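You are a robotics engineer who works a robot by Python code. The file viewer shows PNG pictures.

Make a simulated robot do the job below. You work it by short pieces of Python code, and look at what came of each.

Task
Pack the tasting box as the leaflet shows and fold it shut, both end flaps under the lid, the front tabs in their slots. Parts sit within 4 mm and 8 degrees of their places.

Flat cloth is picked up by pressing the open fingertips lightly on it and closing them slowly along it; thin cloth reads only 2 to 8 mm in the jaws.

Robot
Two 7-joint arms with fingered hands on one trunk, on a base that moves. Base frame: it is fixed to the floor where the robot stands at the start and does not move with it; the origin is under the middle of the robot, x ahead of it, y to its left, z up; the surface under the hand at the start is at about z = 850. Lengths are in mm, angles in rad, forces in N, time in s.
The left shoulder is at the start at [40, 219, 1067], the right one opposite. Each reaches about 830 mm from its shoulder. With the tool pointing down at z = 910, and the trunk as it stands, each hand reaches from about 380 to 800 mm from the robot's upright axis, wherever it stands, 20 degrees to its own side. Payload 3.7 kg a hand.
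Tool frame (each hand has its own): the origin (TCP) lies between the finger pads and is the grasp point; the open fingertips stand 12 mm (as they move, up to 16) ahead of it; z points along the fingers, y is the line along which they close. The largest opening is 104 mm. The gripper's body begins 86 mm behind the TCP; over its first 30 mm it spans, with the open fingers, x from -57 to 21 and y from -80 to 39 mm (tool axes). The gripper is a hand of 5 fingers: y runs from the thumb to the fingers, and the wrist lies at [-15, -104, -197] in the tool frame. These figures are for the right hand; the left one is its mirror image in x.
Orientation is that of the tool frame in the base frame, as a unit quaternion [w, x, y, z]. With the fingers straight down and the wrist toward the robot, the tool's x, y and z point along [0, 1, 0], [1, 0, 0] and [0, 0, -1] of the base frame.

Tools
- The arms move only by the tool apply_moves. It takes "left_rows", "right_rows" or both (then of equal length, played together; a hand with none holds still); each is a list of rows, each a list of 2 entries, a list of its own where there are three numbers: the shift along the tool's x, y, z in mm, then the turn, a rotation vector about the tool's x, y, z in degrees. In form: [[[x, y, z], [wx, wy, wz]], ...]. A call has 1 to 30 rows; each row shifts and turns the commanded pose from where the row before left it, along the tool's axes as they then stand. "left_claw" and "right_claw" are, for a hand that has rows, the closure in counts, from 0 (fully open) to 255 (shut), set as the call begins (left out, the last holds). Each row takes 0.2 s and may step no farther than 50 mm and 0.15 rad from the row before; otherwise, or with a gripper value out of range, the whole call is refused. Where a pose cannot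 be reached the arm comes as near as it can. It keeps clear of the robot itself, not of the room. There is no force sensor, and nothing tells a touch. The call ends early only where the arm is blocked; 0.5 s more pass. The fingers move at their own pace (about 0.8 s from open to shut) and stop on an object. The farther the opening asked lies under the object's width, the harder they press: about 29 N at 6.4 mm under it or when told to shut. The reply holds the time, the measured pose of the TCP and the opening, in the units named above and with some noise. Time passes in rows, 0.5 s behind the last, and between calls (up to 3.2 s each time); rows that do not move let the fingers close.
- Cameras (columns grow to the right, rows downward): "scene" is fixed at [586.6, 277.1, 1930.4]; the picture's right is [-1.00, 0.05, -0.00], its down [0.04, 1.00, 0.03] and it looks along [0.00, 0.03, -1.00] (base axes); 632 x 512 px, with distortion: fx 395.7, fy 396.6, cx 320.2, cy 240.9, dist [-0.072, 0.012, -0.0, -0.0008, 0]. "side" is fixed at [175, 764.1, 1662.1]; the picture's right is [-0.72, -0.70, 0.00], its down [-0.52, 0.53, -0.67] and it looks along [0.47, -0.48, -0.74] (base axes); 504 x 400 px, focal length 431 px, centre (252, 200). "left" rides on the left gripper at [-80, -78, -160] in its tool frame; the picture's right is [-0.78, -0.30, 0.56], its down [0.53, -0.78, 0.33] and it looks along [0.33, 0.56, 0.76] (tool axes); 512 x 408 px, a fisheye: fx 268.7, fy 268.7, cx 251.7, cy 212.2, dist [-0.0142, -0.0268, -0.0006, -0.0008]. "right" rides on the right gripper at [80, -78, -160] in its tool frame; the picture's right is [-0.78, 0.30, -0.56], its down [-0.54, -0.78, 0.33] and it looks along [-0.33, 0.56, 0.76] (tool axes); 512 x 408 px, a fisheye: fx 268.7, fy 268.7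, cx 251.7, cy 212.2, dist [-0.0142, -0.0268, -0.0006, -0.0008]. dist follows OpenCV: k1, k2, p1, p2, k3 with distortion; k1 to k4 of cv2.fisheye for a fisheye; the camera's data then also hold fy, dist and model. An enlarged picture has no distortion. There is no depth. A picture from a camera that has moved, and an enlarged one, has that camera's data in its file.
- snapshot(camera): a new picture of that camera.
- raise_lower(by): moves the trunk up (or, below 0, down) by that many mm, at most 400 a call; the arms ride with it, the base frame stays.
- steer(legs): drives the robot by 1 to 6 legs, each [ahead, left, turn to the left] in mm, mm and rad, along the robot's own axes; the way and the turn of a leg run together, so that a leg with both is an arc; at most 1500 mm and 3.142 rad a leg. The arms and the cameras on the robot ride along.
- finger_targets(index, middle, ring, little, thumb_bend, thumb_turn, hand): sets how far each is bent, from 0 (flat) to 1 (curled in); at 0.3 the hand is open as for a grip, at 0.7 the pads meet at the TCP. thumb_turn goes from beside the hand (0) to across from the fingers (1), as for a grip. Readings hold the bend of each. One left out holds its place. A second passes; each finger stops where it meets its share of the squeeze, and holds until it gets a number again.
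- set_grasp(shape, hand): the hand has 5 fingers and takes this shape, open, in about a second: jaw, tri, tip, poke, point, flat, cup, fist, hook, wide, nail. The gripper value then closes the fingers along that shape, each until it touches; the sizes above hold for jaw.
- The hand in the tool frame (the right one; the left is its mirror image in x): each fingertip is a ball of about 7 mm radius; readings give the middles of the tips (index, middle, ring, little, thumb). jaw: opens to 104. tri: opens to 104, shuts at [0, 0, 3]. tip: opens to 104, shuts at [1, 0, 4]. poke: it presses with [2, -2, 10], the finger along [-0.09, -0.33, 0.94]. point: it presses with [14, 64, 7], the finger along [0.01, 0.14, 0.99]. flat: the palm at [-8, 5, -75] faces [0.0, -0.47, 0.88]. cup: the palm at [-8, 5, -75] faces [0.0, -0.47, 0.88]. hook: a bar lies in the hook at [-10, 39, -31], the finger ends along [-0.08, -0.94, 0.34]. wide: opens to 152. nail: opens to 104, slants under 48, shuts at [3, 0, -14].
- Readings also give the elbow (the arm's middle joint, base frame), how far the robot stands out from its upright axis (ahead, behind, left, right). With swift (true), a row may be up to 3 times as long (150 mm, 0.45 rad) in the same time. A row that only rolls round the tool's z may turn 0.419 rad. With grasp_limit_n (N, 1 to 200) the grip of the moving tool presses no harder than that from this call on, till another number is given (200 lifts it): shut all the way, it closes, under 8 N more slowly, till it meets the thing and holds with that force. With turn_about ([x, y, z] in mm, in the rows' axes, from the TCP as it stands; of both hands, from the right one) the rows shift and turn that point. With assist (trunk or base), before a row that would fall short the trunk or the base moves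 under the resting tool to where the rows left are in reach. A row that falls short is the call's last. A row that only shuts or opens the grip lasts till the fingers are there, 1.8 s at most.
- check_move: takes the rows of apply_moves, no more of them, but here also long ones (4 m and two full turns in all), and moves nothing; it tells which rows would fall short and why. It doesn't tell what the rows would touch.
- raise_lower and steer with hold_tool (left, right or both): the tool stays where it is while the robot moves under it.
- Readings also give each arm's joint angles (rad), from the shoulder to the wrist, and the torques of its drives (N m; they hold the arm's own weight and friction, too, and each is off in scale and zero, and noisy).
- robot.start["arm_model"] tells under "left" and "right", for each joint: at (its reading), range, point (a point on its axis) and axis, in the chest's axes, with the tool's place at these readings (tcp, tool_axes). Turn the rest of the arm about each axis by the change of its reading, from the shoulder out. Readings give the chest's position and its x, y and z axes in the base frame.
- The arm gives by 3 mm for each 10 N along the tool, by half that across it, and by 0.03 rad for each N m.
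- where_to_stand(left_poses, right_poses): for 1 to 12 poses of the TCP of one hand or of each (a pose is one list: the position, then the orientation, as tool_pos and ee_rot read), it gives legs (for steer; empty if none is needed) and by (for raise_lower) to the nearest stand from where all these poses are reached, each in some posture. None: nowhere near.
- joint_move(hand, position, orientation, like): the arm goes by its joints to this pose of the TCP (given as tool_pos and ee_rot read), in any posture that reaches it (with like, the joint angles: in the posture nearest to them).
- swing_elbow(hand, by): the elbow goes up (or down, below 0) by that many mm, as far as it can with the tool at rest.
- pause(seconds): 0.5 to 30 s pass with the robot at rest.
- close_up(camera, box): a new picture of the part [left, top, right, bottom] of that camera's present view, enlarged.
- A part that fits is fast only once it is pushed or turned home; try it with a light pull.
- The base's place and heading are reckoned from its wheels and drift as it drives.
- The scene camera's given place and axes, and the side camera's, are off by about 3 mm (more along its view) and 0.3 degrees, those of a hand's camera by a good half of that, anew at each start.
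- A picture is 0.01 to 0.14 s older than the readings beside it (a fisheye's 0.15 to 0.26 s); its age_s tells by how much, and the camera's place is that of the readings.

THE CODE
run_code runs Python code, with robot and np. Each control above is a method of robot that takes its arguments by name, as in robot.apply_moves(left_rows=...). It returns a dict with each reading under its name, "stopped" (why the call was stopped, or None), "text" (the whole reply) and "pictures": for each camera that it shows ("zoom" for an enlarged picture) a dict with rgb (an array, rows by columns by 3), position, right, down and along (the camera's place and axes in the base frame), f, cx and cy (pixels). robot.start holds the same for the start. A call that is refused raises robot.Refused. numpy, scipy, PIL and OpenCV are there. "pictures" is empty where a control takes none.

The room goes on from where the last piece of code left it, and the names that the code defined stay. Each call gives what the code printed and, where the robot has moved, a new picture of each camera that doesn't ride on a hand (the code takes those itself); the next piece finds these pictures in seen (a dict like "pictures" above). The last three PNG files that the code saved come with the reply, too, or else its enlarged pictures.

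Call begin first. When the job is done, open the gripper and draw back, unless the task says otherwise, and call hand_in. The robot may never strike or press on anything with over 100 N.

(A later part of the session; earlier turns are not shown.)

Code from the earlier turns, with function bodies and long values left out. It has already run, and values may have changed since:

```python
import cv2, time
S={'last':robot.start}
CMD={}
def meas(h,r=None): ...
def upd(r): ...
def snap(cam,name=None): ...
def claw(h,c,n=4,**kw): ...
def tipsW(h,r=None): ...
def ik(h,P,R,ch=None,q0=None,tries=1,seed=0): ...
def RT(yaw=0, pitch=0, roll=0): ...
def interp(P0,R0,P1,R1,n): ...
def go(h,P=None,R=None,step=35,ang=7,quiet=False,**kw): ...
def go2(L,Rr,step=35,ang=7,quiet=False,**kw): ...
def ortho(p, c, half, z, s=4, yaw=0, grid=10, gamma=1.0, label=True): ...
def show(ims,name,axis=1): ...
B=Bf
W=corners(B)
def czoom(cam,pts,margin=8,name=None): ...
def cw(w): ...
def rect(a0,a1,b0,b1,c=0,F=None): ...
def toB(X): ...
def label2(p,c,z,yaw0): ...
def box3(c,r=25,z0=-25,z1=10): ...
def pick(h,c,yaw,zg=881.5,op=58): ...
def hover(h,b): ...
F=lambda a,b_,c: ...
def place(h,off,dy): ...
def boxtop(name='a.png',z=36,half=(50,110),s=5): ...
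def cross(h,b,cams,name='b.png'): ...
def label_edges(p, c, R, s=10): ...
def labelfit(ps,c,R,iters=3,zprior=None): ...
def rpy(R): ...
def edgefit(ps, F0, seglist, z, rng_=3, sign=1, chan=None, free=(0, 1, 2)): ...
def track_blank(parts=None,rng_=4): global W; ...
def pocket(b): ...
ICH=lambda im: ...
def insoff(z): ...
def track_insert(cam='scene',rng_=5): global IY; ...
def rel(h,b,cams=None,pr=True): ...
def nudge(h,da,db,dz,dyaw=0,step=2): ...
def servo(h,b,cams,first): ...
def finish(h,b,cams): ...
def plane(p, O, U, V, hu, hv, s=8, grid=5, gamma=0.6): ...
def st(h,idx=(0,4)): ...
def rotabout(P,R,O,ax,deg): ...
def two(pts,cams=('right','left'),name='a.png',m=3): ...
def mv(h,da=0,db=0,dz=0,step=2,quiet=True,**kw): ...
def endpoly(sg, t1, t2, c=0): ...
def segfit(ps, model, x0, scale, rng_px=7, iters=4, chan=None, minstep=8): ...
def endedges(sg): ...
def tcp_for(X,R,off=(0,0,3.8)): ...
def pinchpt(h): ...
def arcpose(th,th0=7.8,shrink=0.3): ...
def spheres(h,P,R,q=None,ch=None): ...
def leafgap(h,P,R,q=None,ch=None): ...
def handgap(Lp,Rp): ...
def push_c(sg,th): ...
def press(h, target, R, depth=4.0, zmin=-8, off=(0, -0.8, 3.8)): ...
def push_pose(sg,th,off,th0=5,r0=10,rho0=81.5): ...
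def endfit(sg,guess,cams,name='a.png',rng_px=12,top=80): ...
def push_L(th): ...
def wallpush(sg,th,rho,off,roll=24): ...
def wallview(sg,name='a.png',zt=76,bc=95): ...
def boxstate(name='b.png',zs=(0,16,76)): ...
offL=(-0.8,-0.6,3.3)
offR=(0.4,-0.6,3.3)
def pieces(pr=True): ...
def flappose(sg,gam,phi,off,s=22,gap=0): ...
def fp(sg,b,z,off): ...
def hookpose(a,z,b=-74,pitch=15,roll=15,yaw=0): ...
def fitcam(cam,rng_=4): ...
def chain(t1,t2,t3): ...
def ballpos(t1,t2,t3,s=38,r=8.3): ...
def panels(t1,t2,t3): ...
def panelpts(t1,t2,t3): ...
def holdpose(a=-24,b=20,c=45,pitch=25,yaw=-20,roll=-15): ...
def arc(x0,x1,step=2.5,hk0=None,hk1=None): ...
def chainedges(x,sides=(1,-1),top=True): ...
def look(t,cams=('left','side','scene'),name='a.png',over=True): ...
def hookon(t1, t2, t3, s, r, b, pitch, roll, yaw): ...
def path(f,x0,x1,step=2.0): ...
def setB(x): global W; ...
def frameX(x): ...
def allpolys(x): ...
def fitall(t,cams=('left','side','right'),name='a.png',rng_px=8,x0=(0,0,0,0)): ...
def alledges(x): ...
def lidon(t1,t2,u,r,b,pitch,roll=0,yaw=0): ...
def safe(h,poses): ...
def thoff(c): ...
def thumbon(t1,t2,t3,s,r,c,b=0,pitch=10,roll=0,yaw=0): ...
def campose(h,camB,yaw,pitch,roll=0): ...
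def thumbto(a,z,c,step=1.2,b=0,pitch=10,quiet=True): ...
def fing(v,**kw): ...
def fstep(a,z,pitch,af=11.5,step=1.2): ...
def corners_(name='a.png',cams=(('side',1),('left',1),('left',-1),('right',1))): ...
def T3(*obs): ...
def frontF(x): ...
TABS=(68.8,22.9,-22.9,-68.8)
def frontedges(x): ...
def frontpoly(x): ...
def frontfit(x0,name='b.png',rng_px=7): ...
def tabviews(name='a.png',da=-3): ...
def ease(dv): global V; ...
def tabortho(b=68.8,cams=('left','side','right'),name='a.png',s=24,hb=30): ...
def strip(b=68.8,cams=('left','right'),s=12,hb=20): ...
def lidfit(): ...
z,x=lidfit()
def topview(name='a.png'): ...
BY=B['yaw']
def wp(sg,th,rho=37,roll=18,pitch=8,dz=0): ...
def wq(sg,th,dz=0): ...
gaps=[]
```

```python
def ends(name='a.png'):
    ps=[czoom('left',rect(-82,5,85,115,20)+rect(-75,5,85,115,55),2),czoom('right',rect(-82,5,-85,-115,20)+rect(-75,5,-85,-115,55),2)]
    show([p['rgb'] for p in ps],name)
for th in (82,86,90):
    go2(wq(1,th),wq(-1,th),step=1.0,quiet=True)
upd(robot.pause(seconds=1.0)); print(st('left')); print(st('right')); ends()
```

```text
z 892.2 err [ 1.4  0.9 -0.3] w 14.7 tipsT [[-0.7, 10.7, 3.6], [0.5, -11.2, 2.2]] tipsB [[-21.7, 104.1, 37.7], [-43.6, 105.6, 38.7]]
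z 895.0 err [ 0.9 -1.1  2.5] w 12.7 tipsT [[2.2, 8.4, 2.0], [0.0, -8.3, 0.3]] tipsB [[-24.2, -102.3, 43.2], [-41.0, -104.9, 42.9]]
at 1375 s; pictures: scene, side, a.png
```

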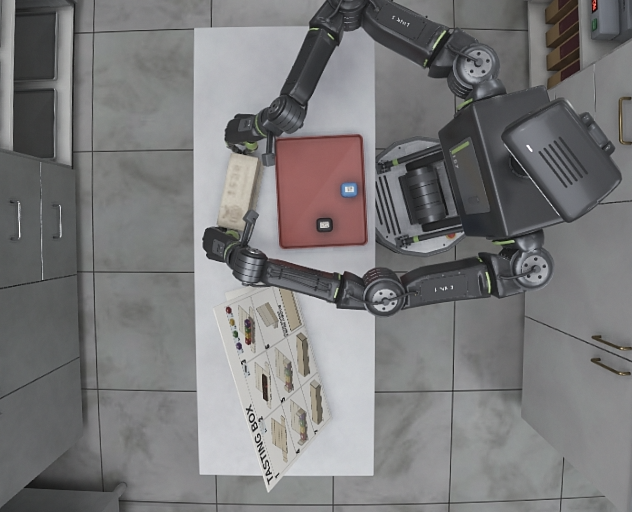

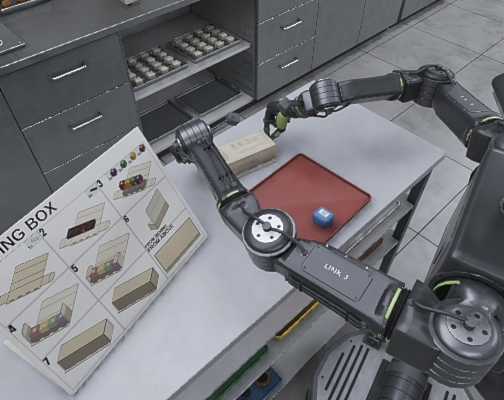

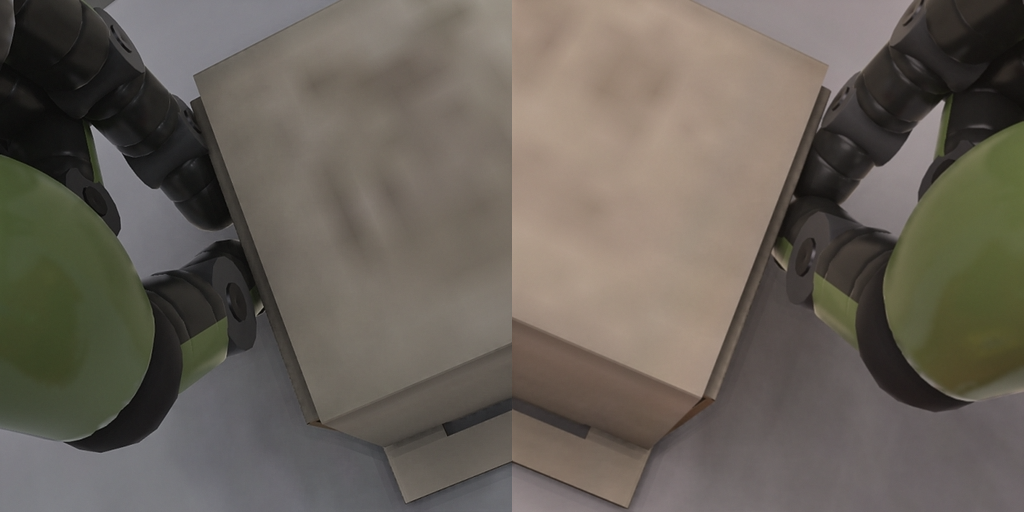

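```python
go2(wq(1,93,-2),wq(-1,93,-4),step=0.8,quiet=True)
upd(robot.pause(seconds=2.0)); print(st('left')); print(st('right')); ends()
```

```text
z 889.7 err [ 0.6  1.1 -1.1] w 13.6 tipsT [[-1.5, 14.0, 3.3], [1.6, -14.7, 3.4]] tipsB [[-19.2, 101.3, 35.7], [-47.9, 104.3, 34.8]]
z 890.9 err [-0.1 -0.   2. ] w 16.3 tipsT [[1.4, 11.4, 2.3], [-0.1, -14.5, 2.5]] tipsB [[-22.4, -100.1, 38.9], [-48.2, -101.4, 36.1]]
at 1379 s; pictures: scene, side, a.png
```

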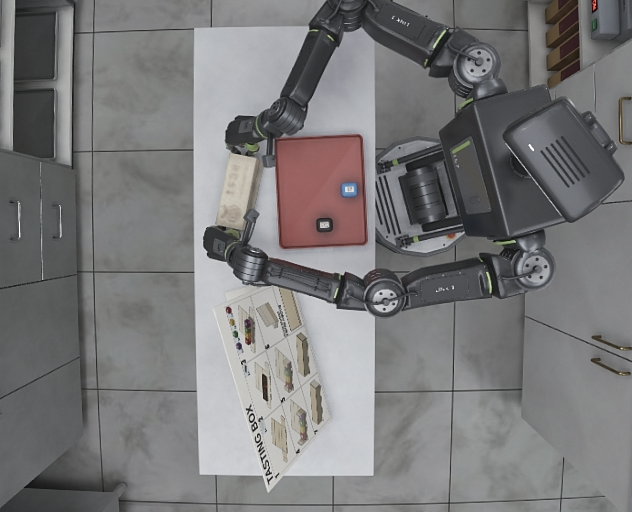

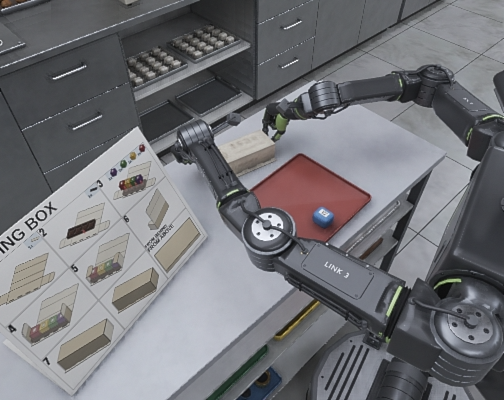

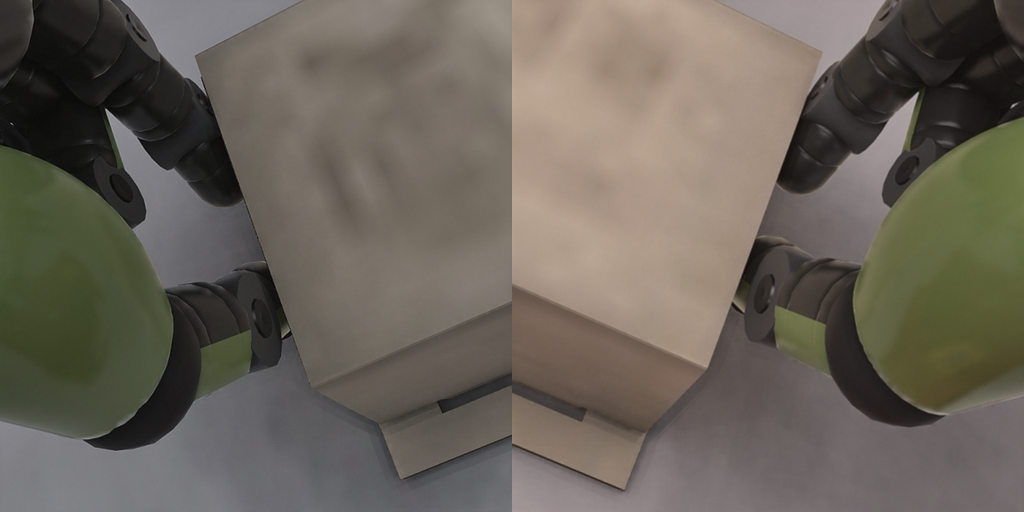

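```python
upd(robot.pause(seconds=3.0))
go2(wq(1,74),wq(-1,74),step=1.5,quiet=True); upd(robot.pause(seconds=1.0)); ends('b.png')
go2(wq(1,74,70),wq(-1,74,70),step=10,quiet=True)
go2((np.array([640,290,1000.]),RT(-5,10,0)),(np.array([700,-40,1000.]),RT(10,10,5)),step=20,quiet=True); upd(robot.pause(seconds=2.0))
z,x=lidfit(); setB(x); z,x=lidfit(); setB(x); topview()
```

```text
lip (array([-1.9, -1.6, -0.5]), 29, 0.042840571951089146)
B [835.5 157.4 -14.1]
lip (array([ 0. ,  0. , -0.1]), 36, 0.0344313209470144)
B [835.5 157.4 -14.2]
at 1392 s; pictures: scene, side, b.png, a.png
```

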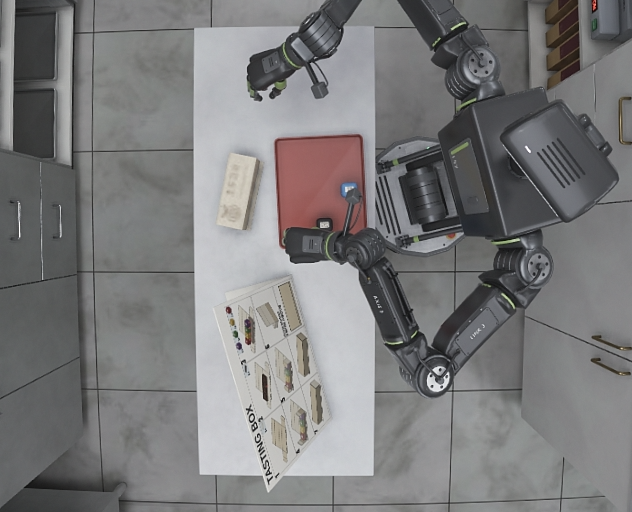

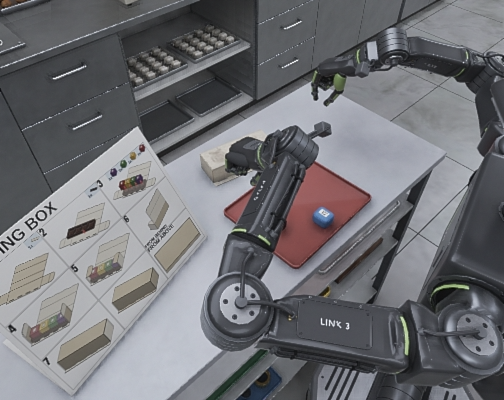

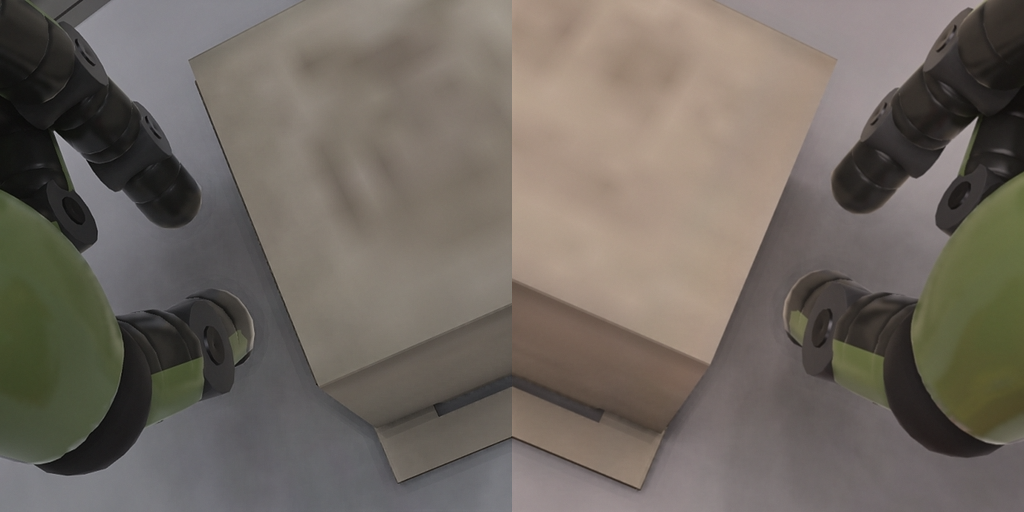

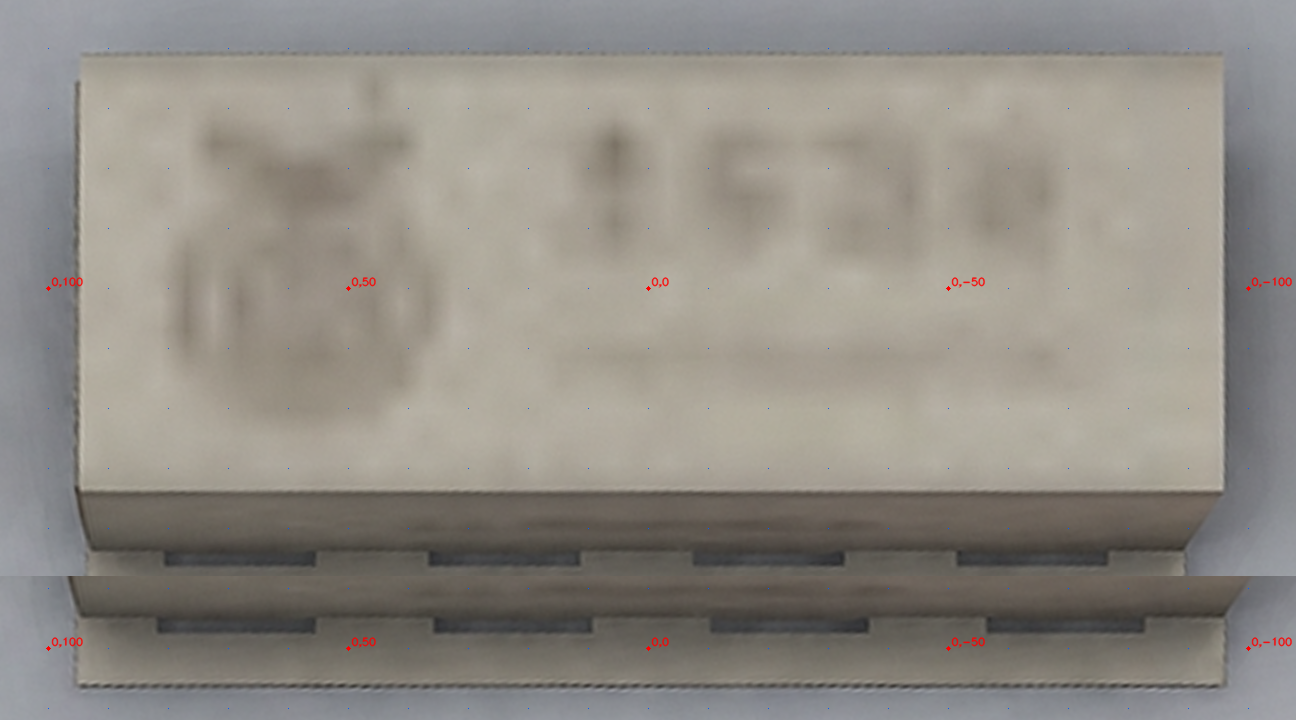

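```python
upd(robot.set_grasp(shape='jaw',hand='right'))
LV=campose('left',(-370,-10,150),12,40,0)
RV=(np.array([730,-90,960.]),RT(15,20,0))
print(handgap(LV,RV))
if safe('left',[LV]) and safe('right',[RV]):
    go2(LV,RV,step=15,quiet=True); upd(robot.pause(seconds=1.5))
    def tabrow(s=7):
        ims=[]
        for b in TABS:
            p=czoom('left',rect(-84,-60,b-23,b+23,0),1); ims.append(ortho(p,W(-71,b),(12,23),B['z'],s=s,yaw=B['yaw'],grid=0,gamma=0.7))
        return np.concatenate(ims,1)
    r0=tabrow(); upd(robot.pause(seconds=30)); upd(robot.pause(seconds=30)); r1=tabrow()
    show([r0,r1],'a.png',0)
    pts=rect(-85,8,-103,103)+rect(-75,8,-103,103,52)
    ps=[czoom('left',pts,4),czoom('right',rect(-85,8,-103,-60)+rect(-75,8,-103,-60,52),4),czoom('side',rect(-85,8,103,40)+rect(-75,8,103,40,52),4)]
    show([p['rgb'] for p in ps],'b.png')
```

```text
268.4233338741347
at 1456 s; pictures: scene, side, a.png, b.png
```

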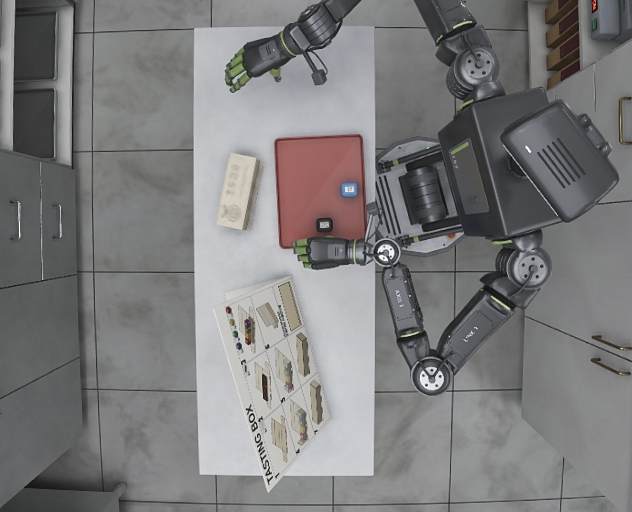

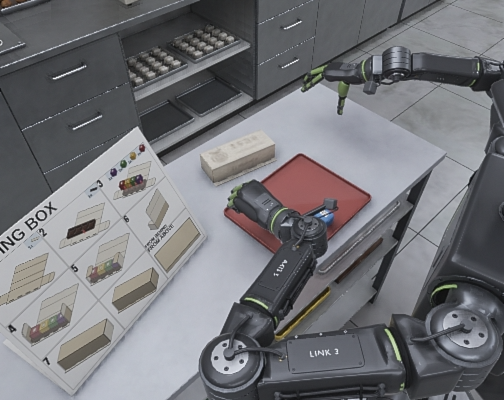

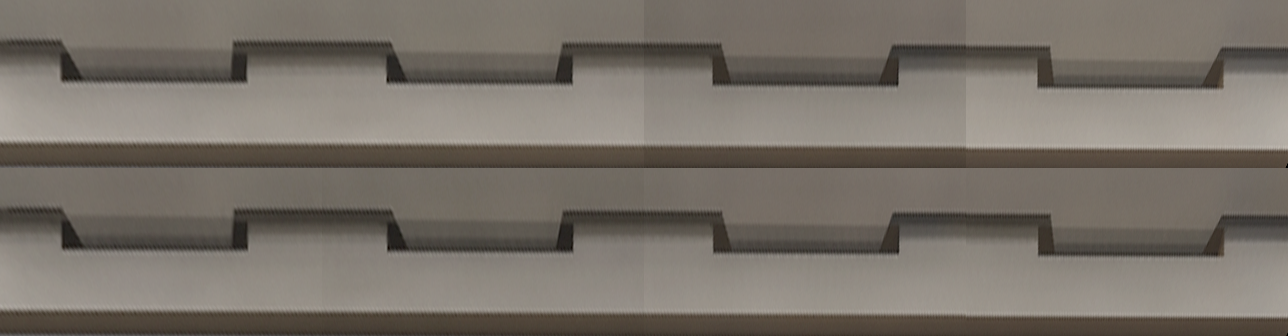

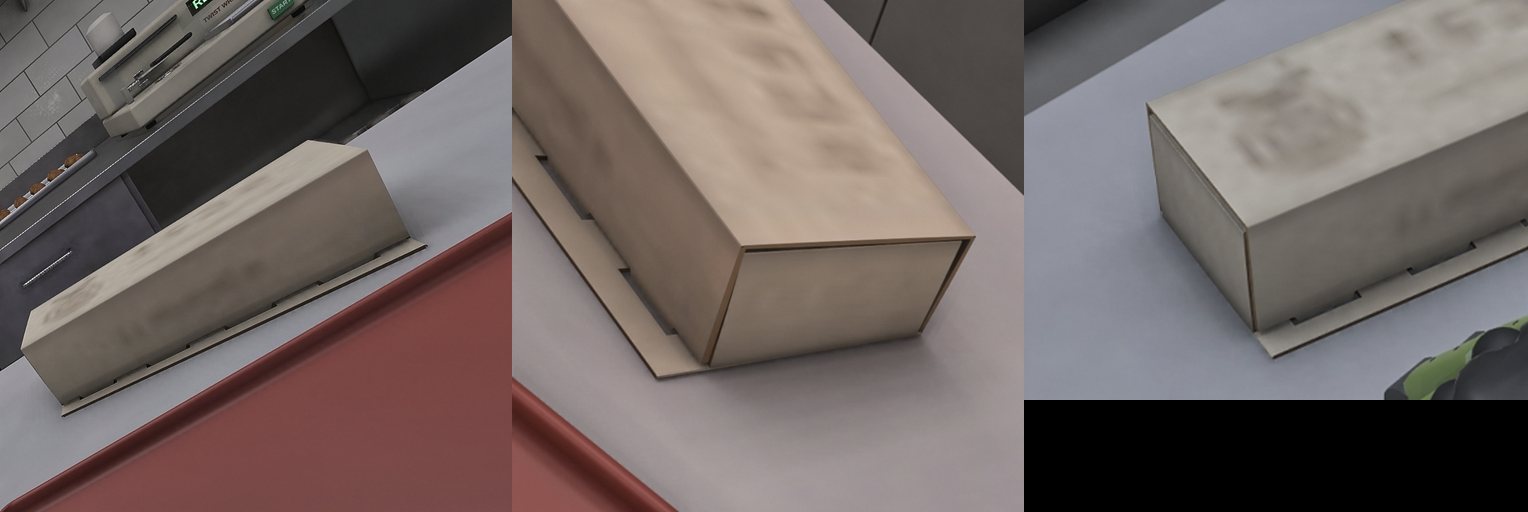

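```python
upd(robot.set_grasp(shape='tip',hand='right')); claw('right',cw(14),6)
Rp=RT(B['yaw']+25,5,8)
tg=W(-58,-5,59.5); pre=(tcp_for(tg+[0,0,60],Rp,offR),Rp); low=(tcp_for(tg+[0,0,-5],Rp,offR),Rp)
print(handgap(CMD['left'],low),[np.round(toB(low[0]+Rp@np.array(t)),1).tolist() for t in np.array(S['last']['right_fingertips'])[[0,4]]])
if safe('right',[(CMD['right'][0]+[0,0,30],CMD['right'][1]),pre,low]) and handgap(CMD['left'],low)>30:
    mv('right',dz=30,step=15); go('right',*pre,step=20,quiet=True)
    print(S['last']['right_joint torques'][:4])
    press('right',tg,Rp,depth=4.5,zmin=-7,off=offR); upd(robot.pause(seconds=1.5)); r2=tabrow()
    mv('right',dz=12,step=2); mv('right',dz=60,step=15); upd(robot.pause(seconds=3)); r3=tabrow()
    show([r1,r2,r3],'a.png',0)
```

```text
102.71508319681521 [[-46.2, 1.1, 55.4], [-70.7, -11.9, 54.1]]
[15.8, -1.89, 4.54, 1.56]
right z 914.8 err [-0.7  0.2  5.4] w 14.3 tipsT [[0.9, 12.7, 3.6], [-0.5, -15.0, 3.1]] tipsB [[-46.9, 1.1, 61.3], [-71.4, -11.8, 59.2]] [12.63, -0.92, 2.31, 0.77]
at 1479 s; pictures: scene, side, a.png
```

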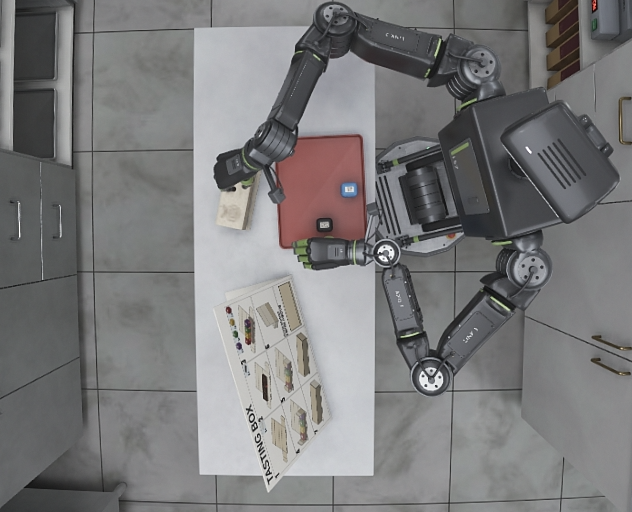

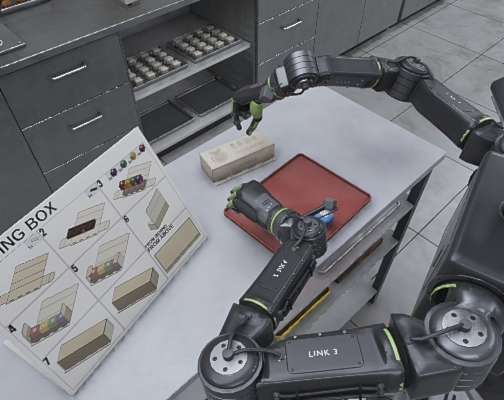

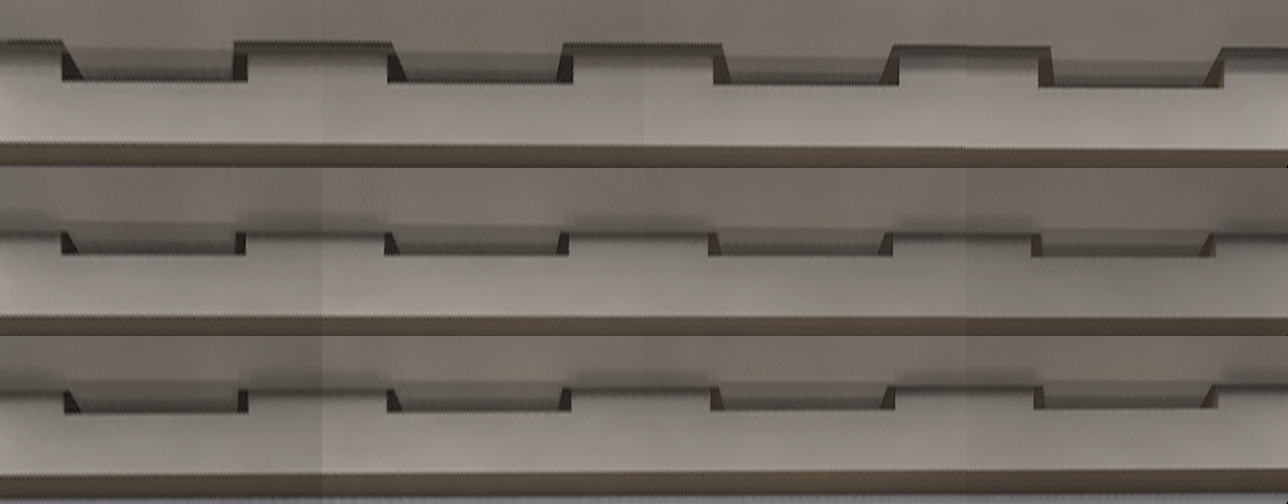

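```python
upd(robot.set_grasp(shape='jaw',hand='right'))
RV2=campose('right',(-135,70,250),0,5,0)
print(np.round(toB(RV2[0])),handgap(CMD['left'],RV2))
if safe('right',[RV2]): go('right',*RV2,step=15,quiet=True); upd(robot.pause(seconds=1.5))
print([np.round(toB(t)).tolist() for t in tipsW('right')])
tabortho(s=18)
pts=rect(-85,8,-103,103)+rect(-75,8,-103,103,52)
ps=[czoom('left',rect(-85,-60,-103,-20)+rect(-75,-60,-103,-20,52),4),czoom('left',rect(-85,-60,103,20)+rect(-75,-60,103,20,52),4),czoom('side',rect(-85,8,103,40)+rect(-75,8,103,40,52),4)]
show([p['rgb'] for p in ps],'b.png')
```

```text
[-43. -10.  97.] 113.27590971650824
[[15.0, -5.0, 99.0], [16.0, -22.0, 99.0], [17.0, -37.0, 103.0], [12.0, -54.0, 122.0], [-103.0, -11.0, 92.0]]
left da/dc 1.97 db/dc 0.50
side da/dc 0.89 db/dc -0.44
right da/dc 0.26 db/dc -0.00
at 1494 s; pictures: scene, side, a.png, b.png
```

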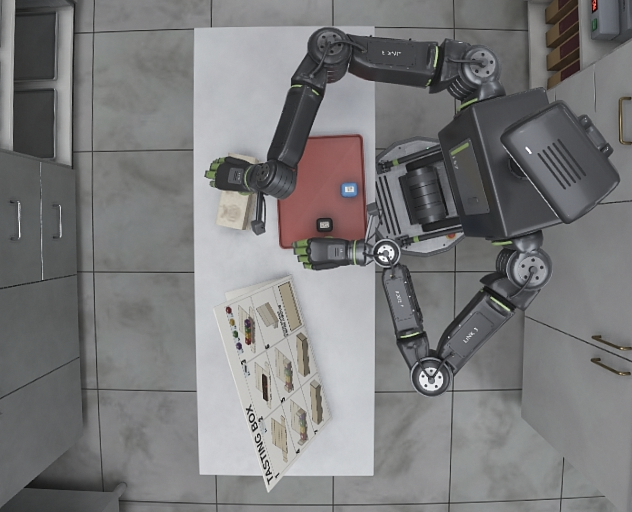

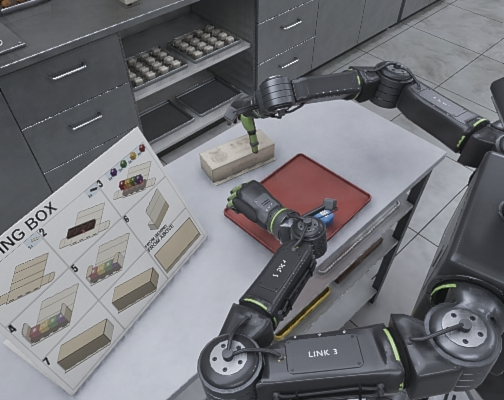

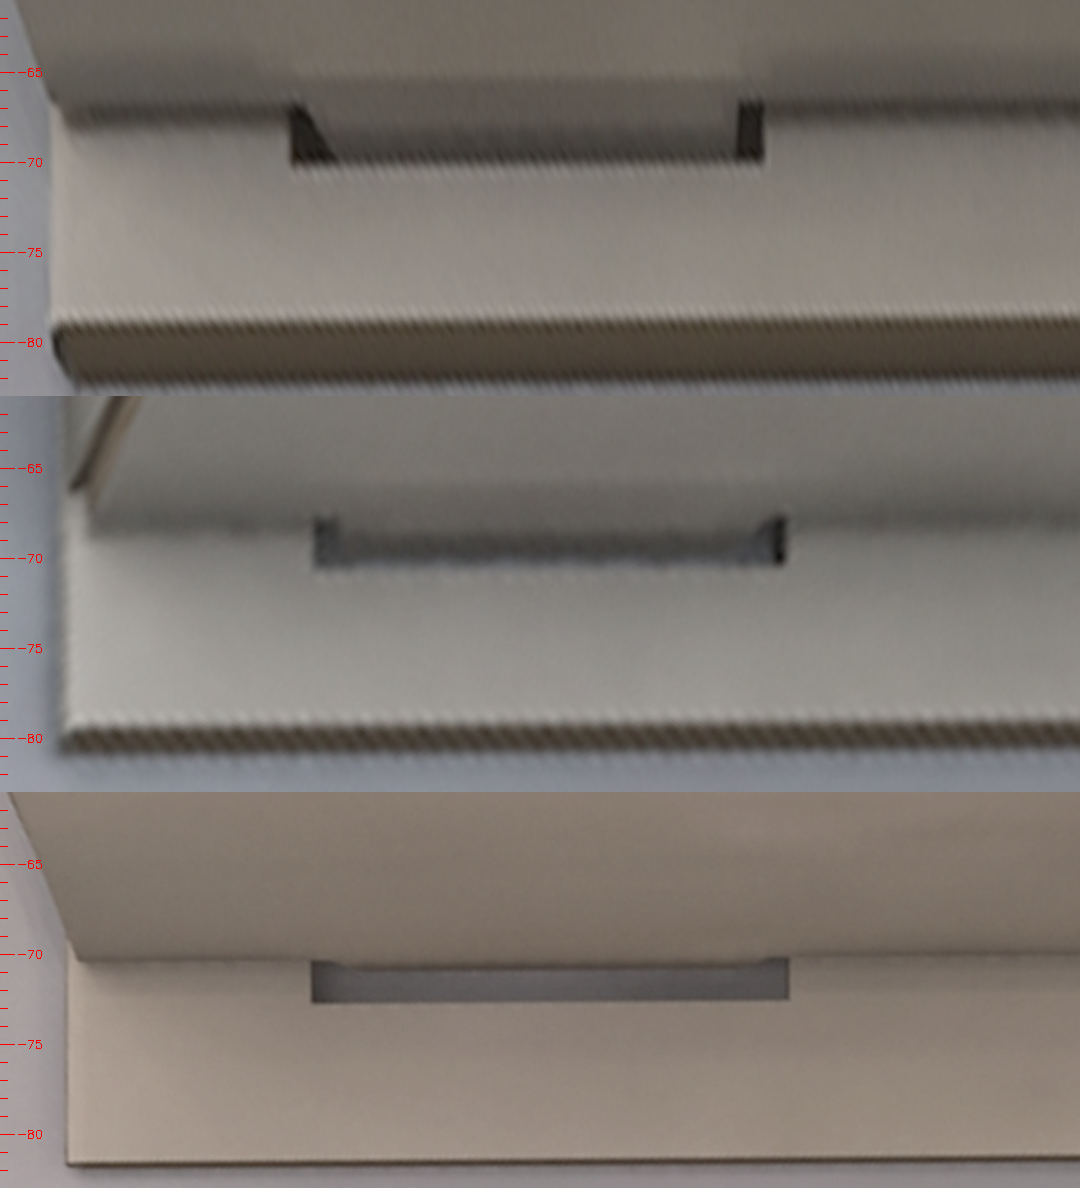

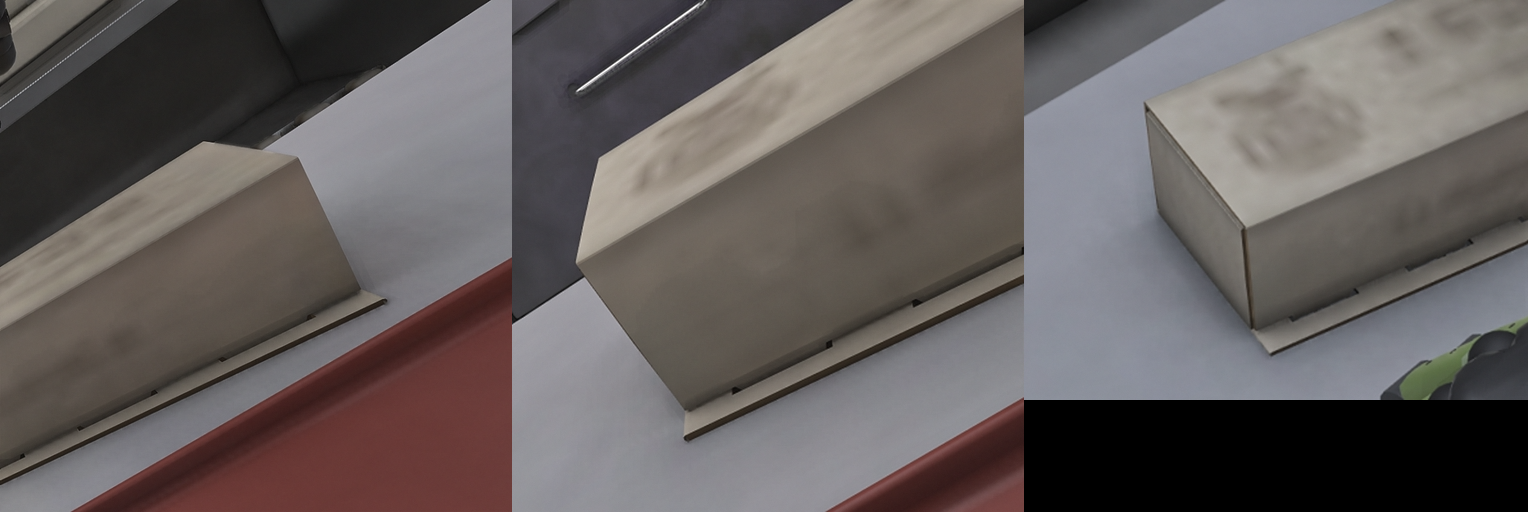

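```python
Lh=(np.array([560,320,1060.]),RT(5,5,0)); Rh=(np.array([640,-70,1060.]),RT(10,5,0))
mv('right',dz=60,step=15)
if safe('right',[Rh]): go('right',*Rh,step=25,quiet=True)
if safe('left',[Lh]): go('left',*Lh,step=20,quiet=True)
upd(robot.set_grasp(shape='jaw',hand='left')); claw('left',0,5); claw('right',0,5)
upd(robot.pause(seconds=30))
print(S['last']['left_gripper_width'],S['last']['right_gripper_width'],meas('left')[0],meas('right')[0])
pts=rect(-85,8,-103,103)+rect(-75,8,-103,103,52)
ps=[czoom(c,pts,4) for c in ('left','right','scene')]; show([p['rgb'] for p in ps],'a.png')
s0=robot.start['pictures']['scene']['rgb']; s1=snap('scene')['rgb']
show([cv2.resize(np.asarray(s).astype(np.uint8)[100:500,140:400],None,fx=2,fy=2,interpolation=cv2.INTER_CUBIC) for s in (s0,s1)],'b.png')
```

```text
97.2 96.8 [ 560.6  320.3 1059.2] [ 639.   -70.9 1059.5]
at 1546 s; pictures: scene, side, a.png, b.png
```

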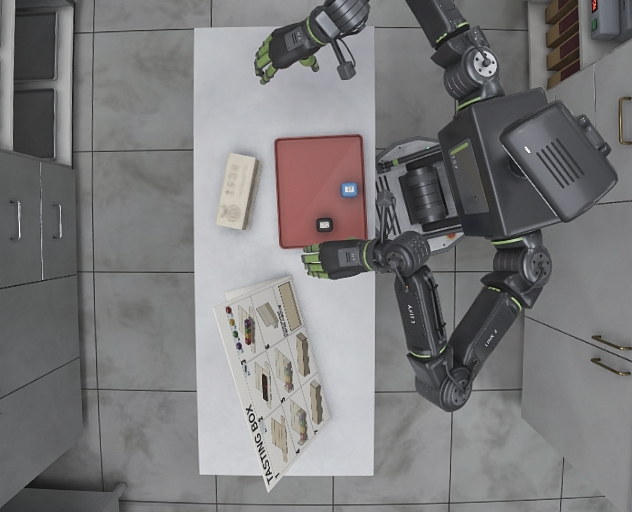

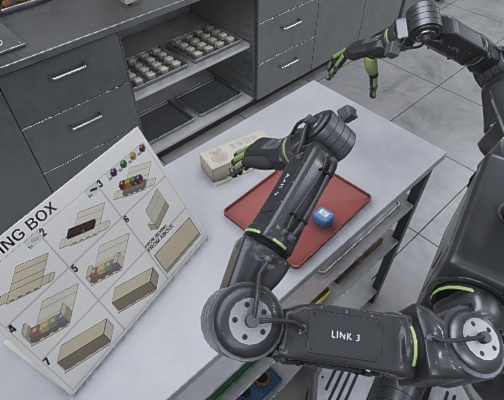

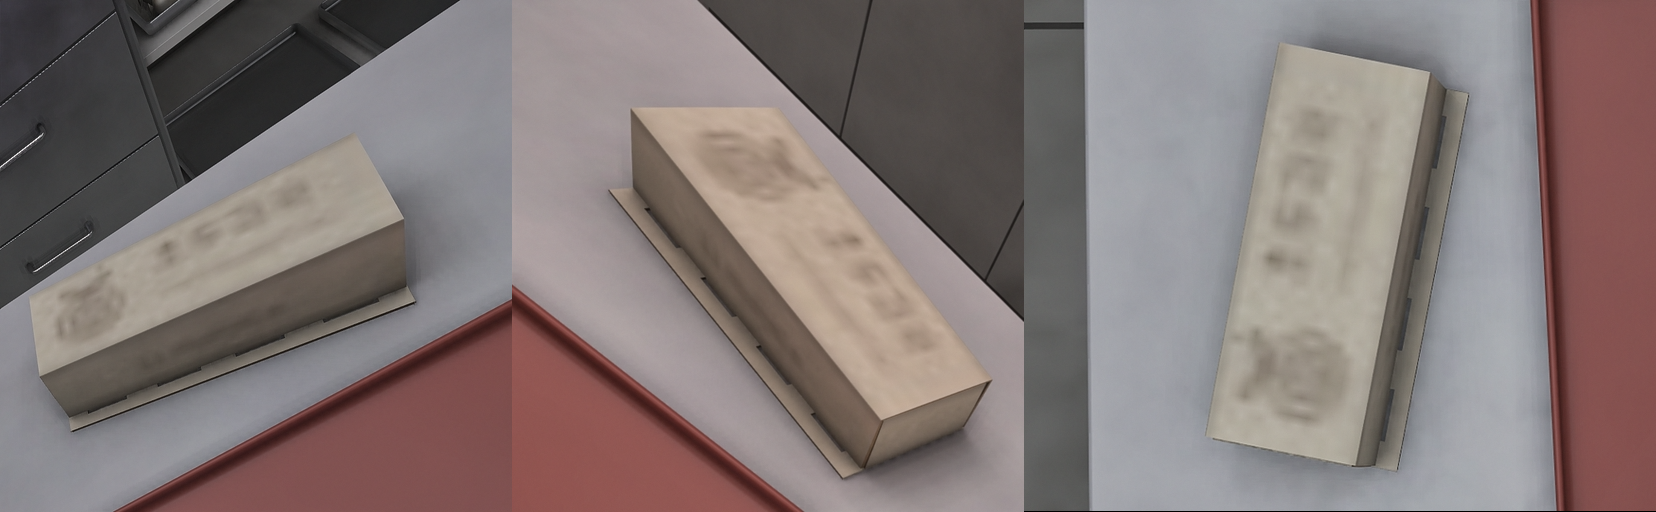

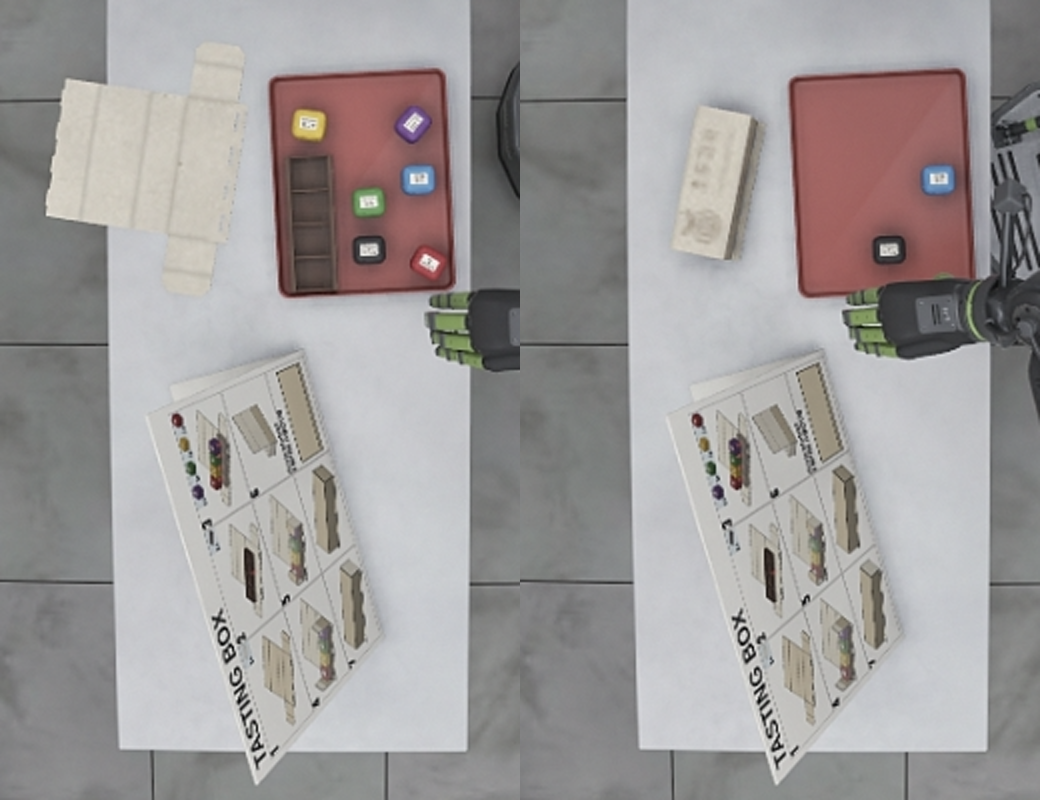

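Request:
hand_in()

```text
Handed in.
```

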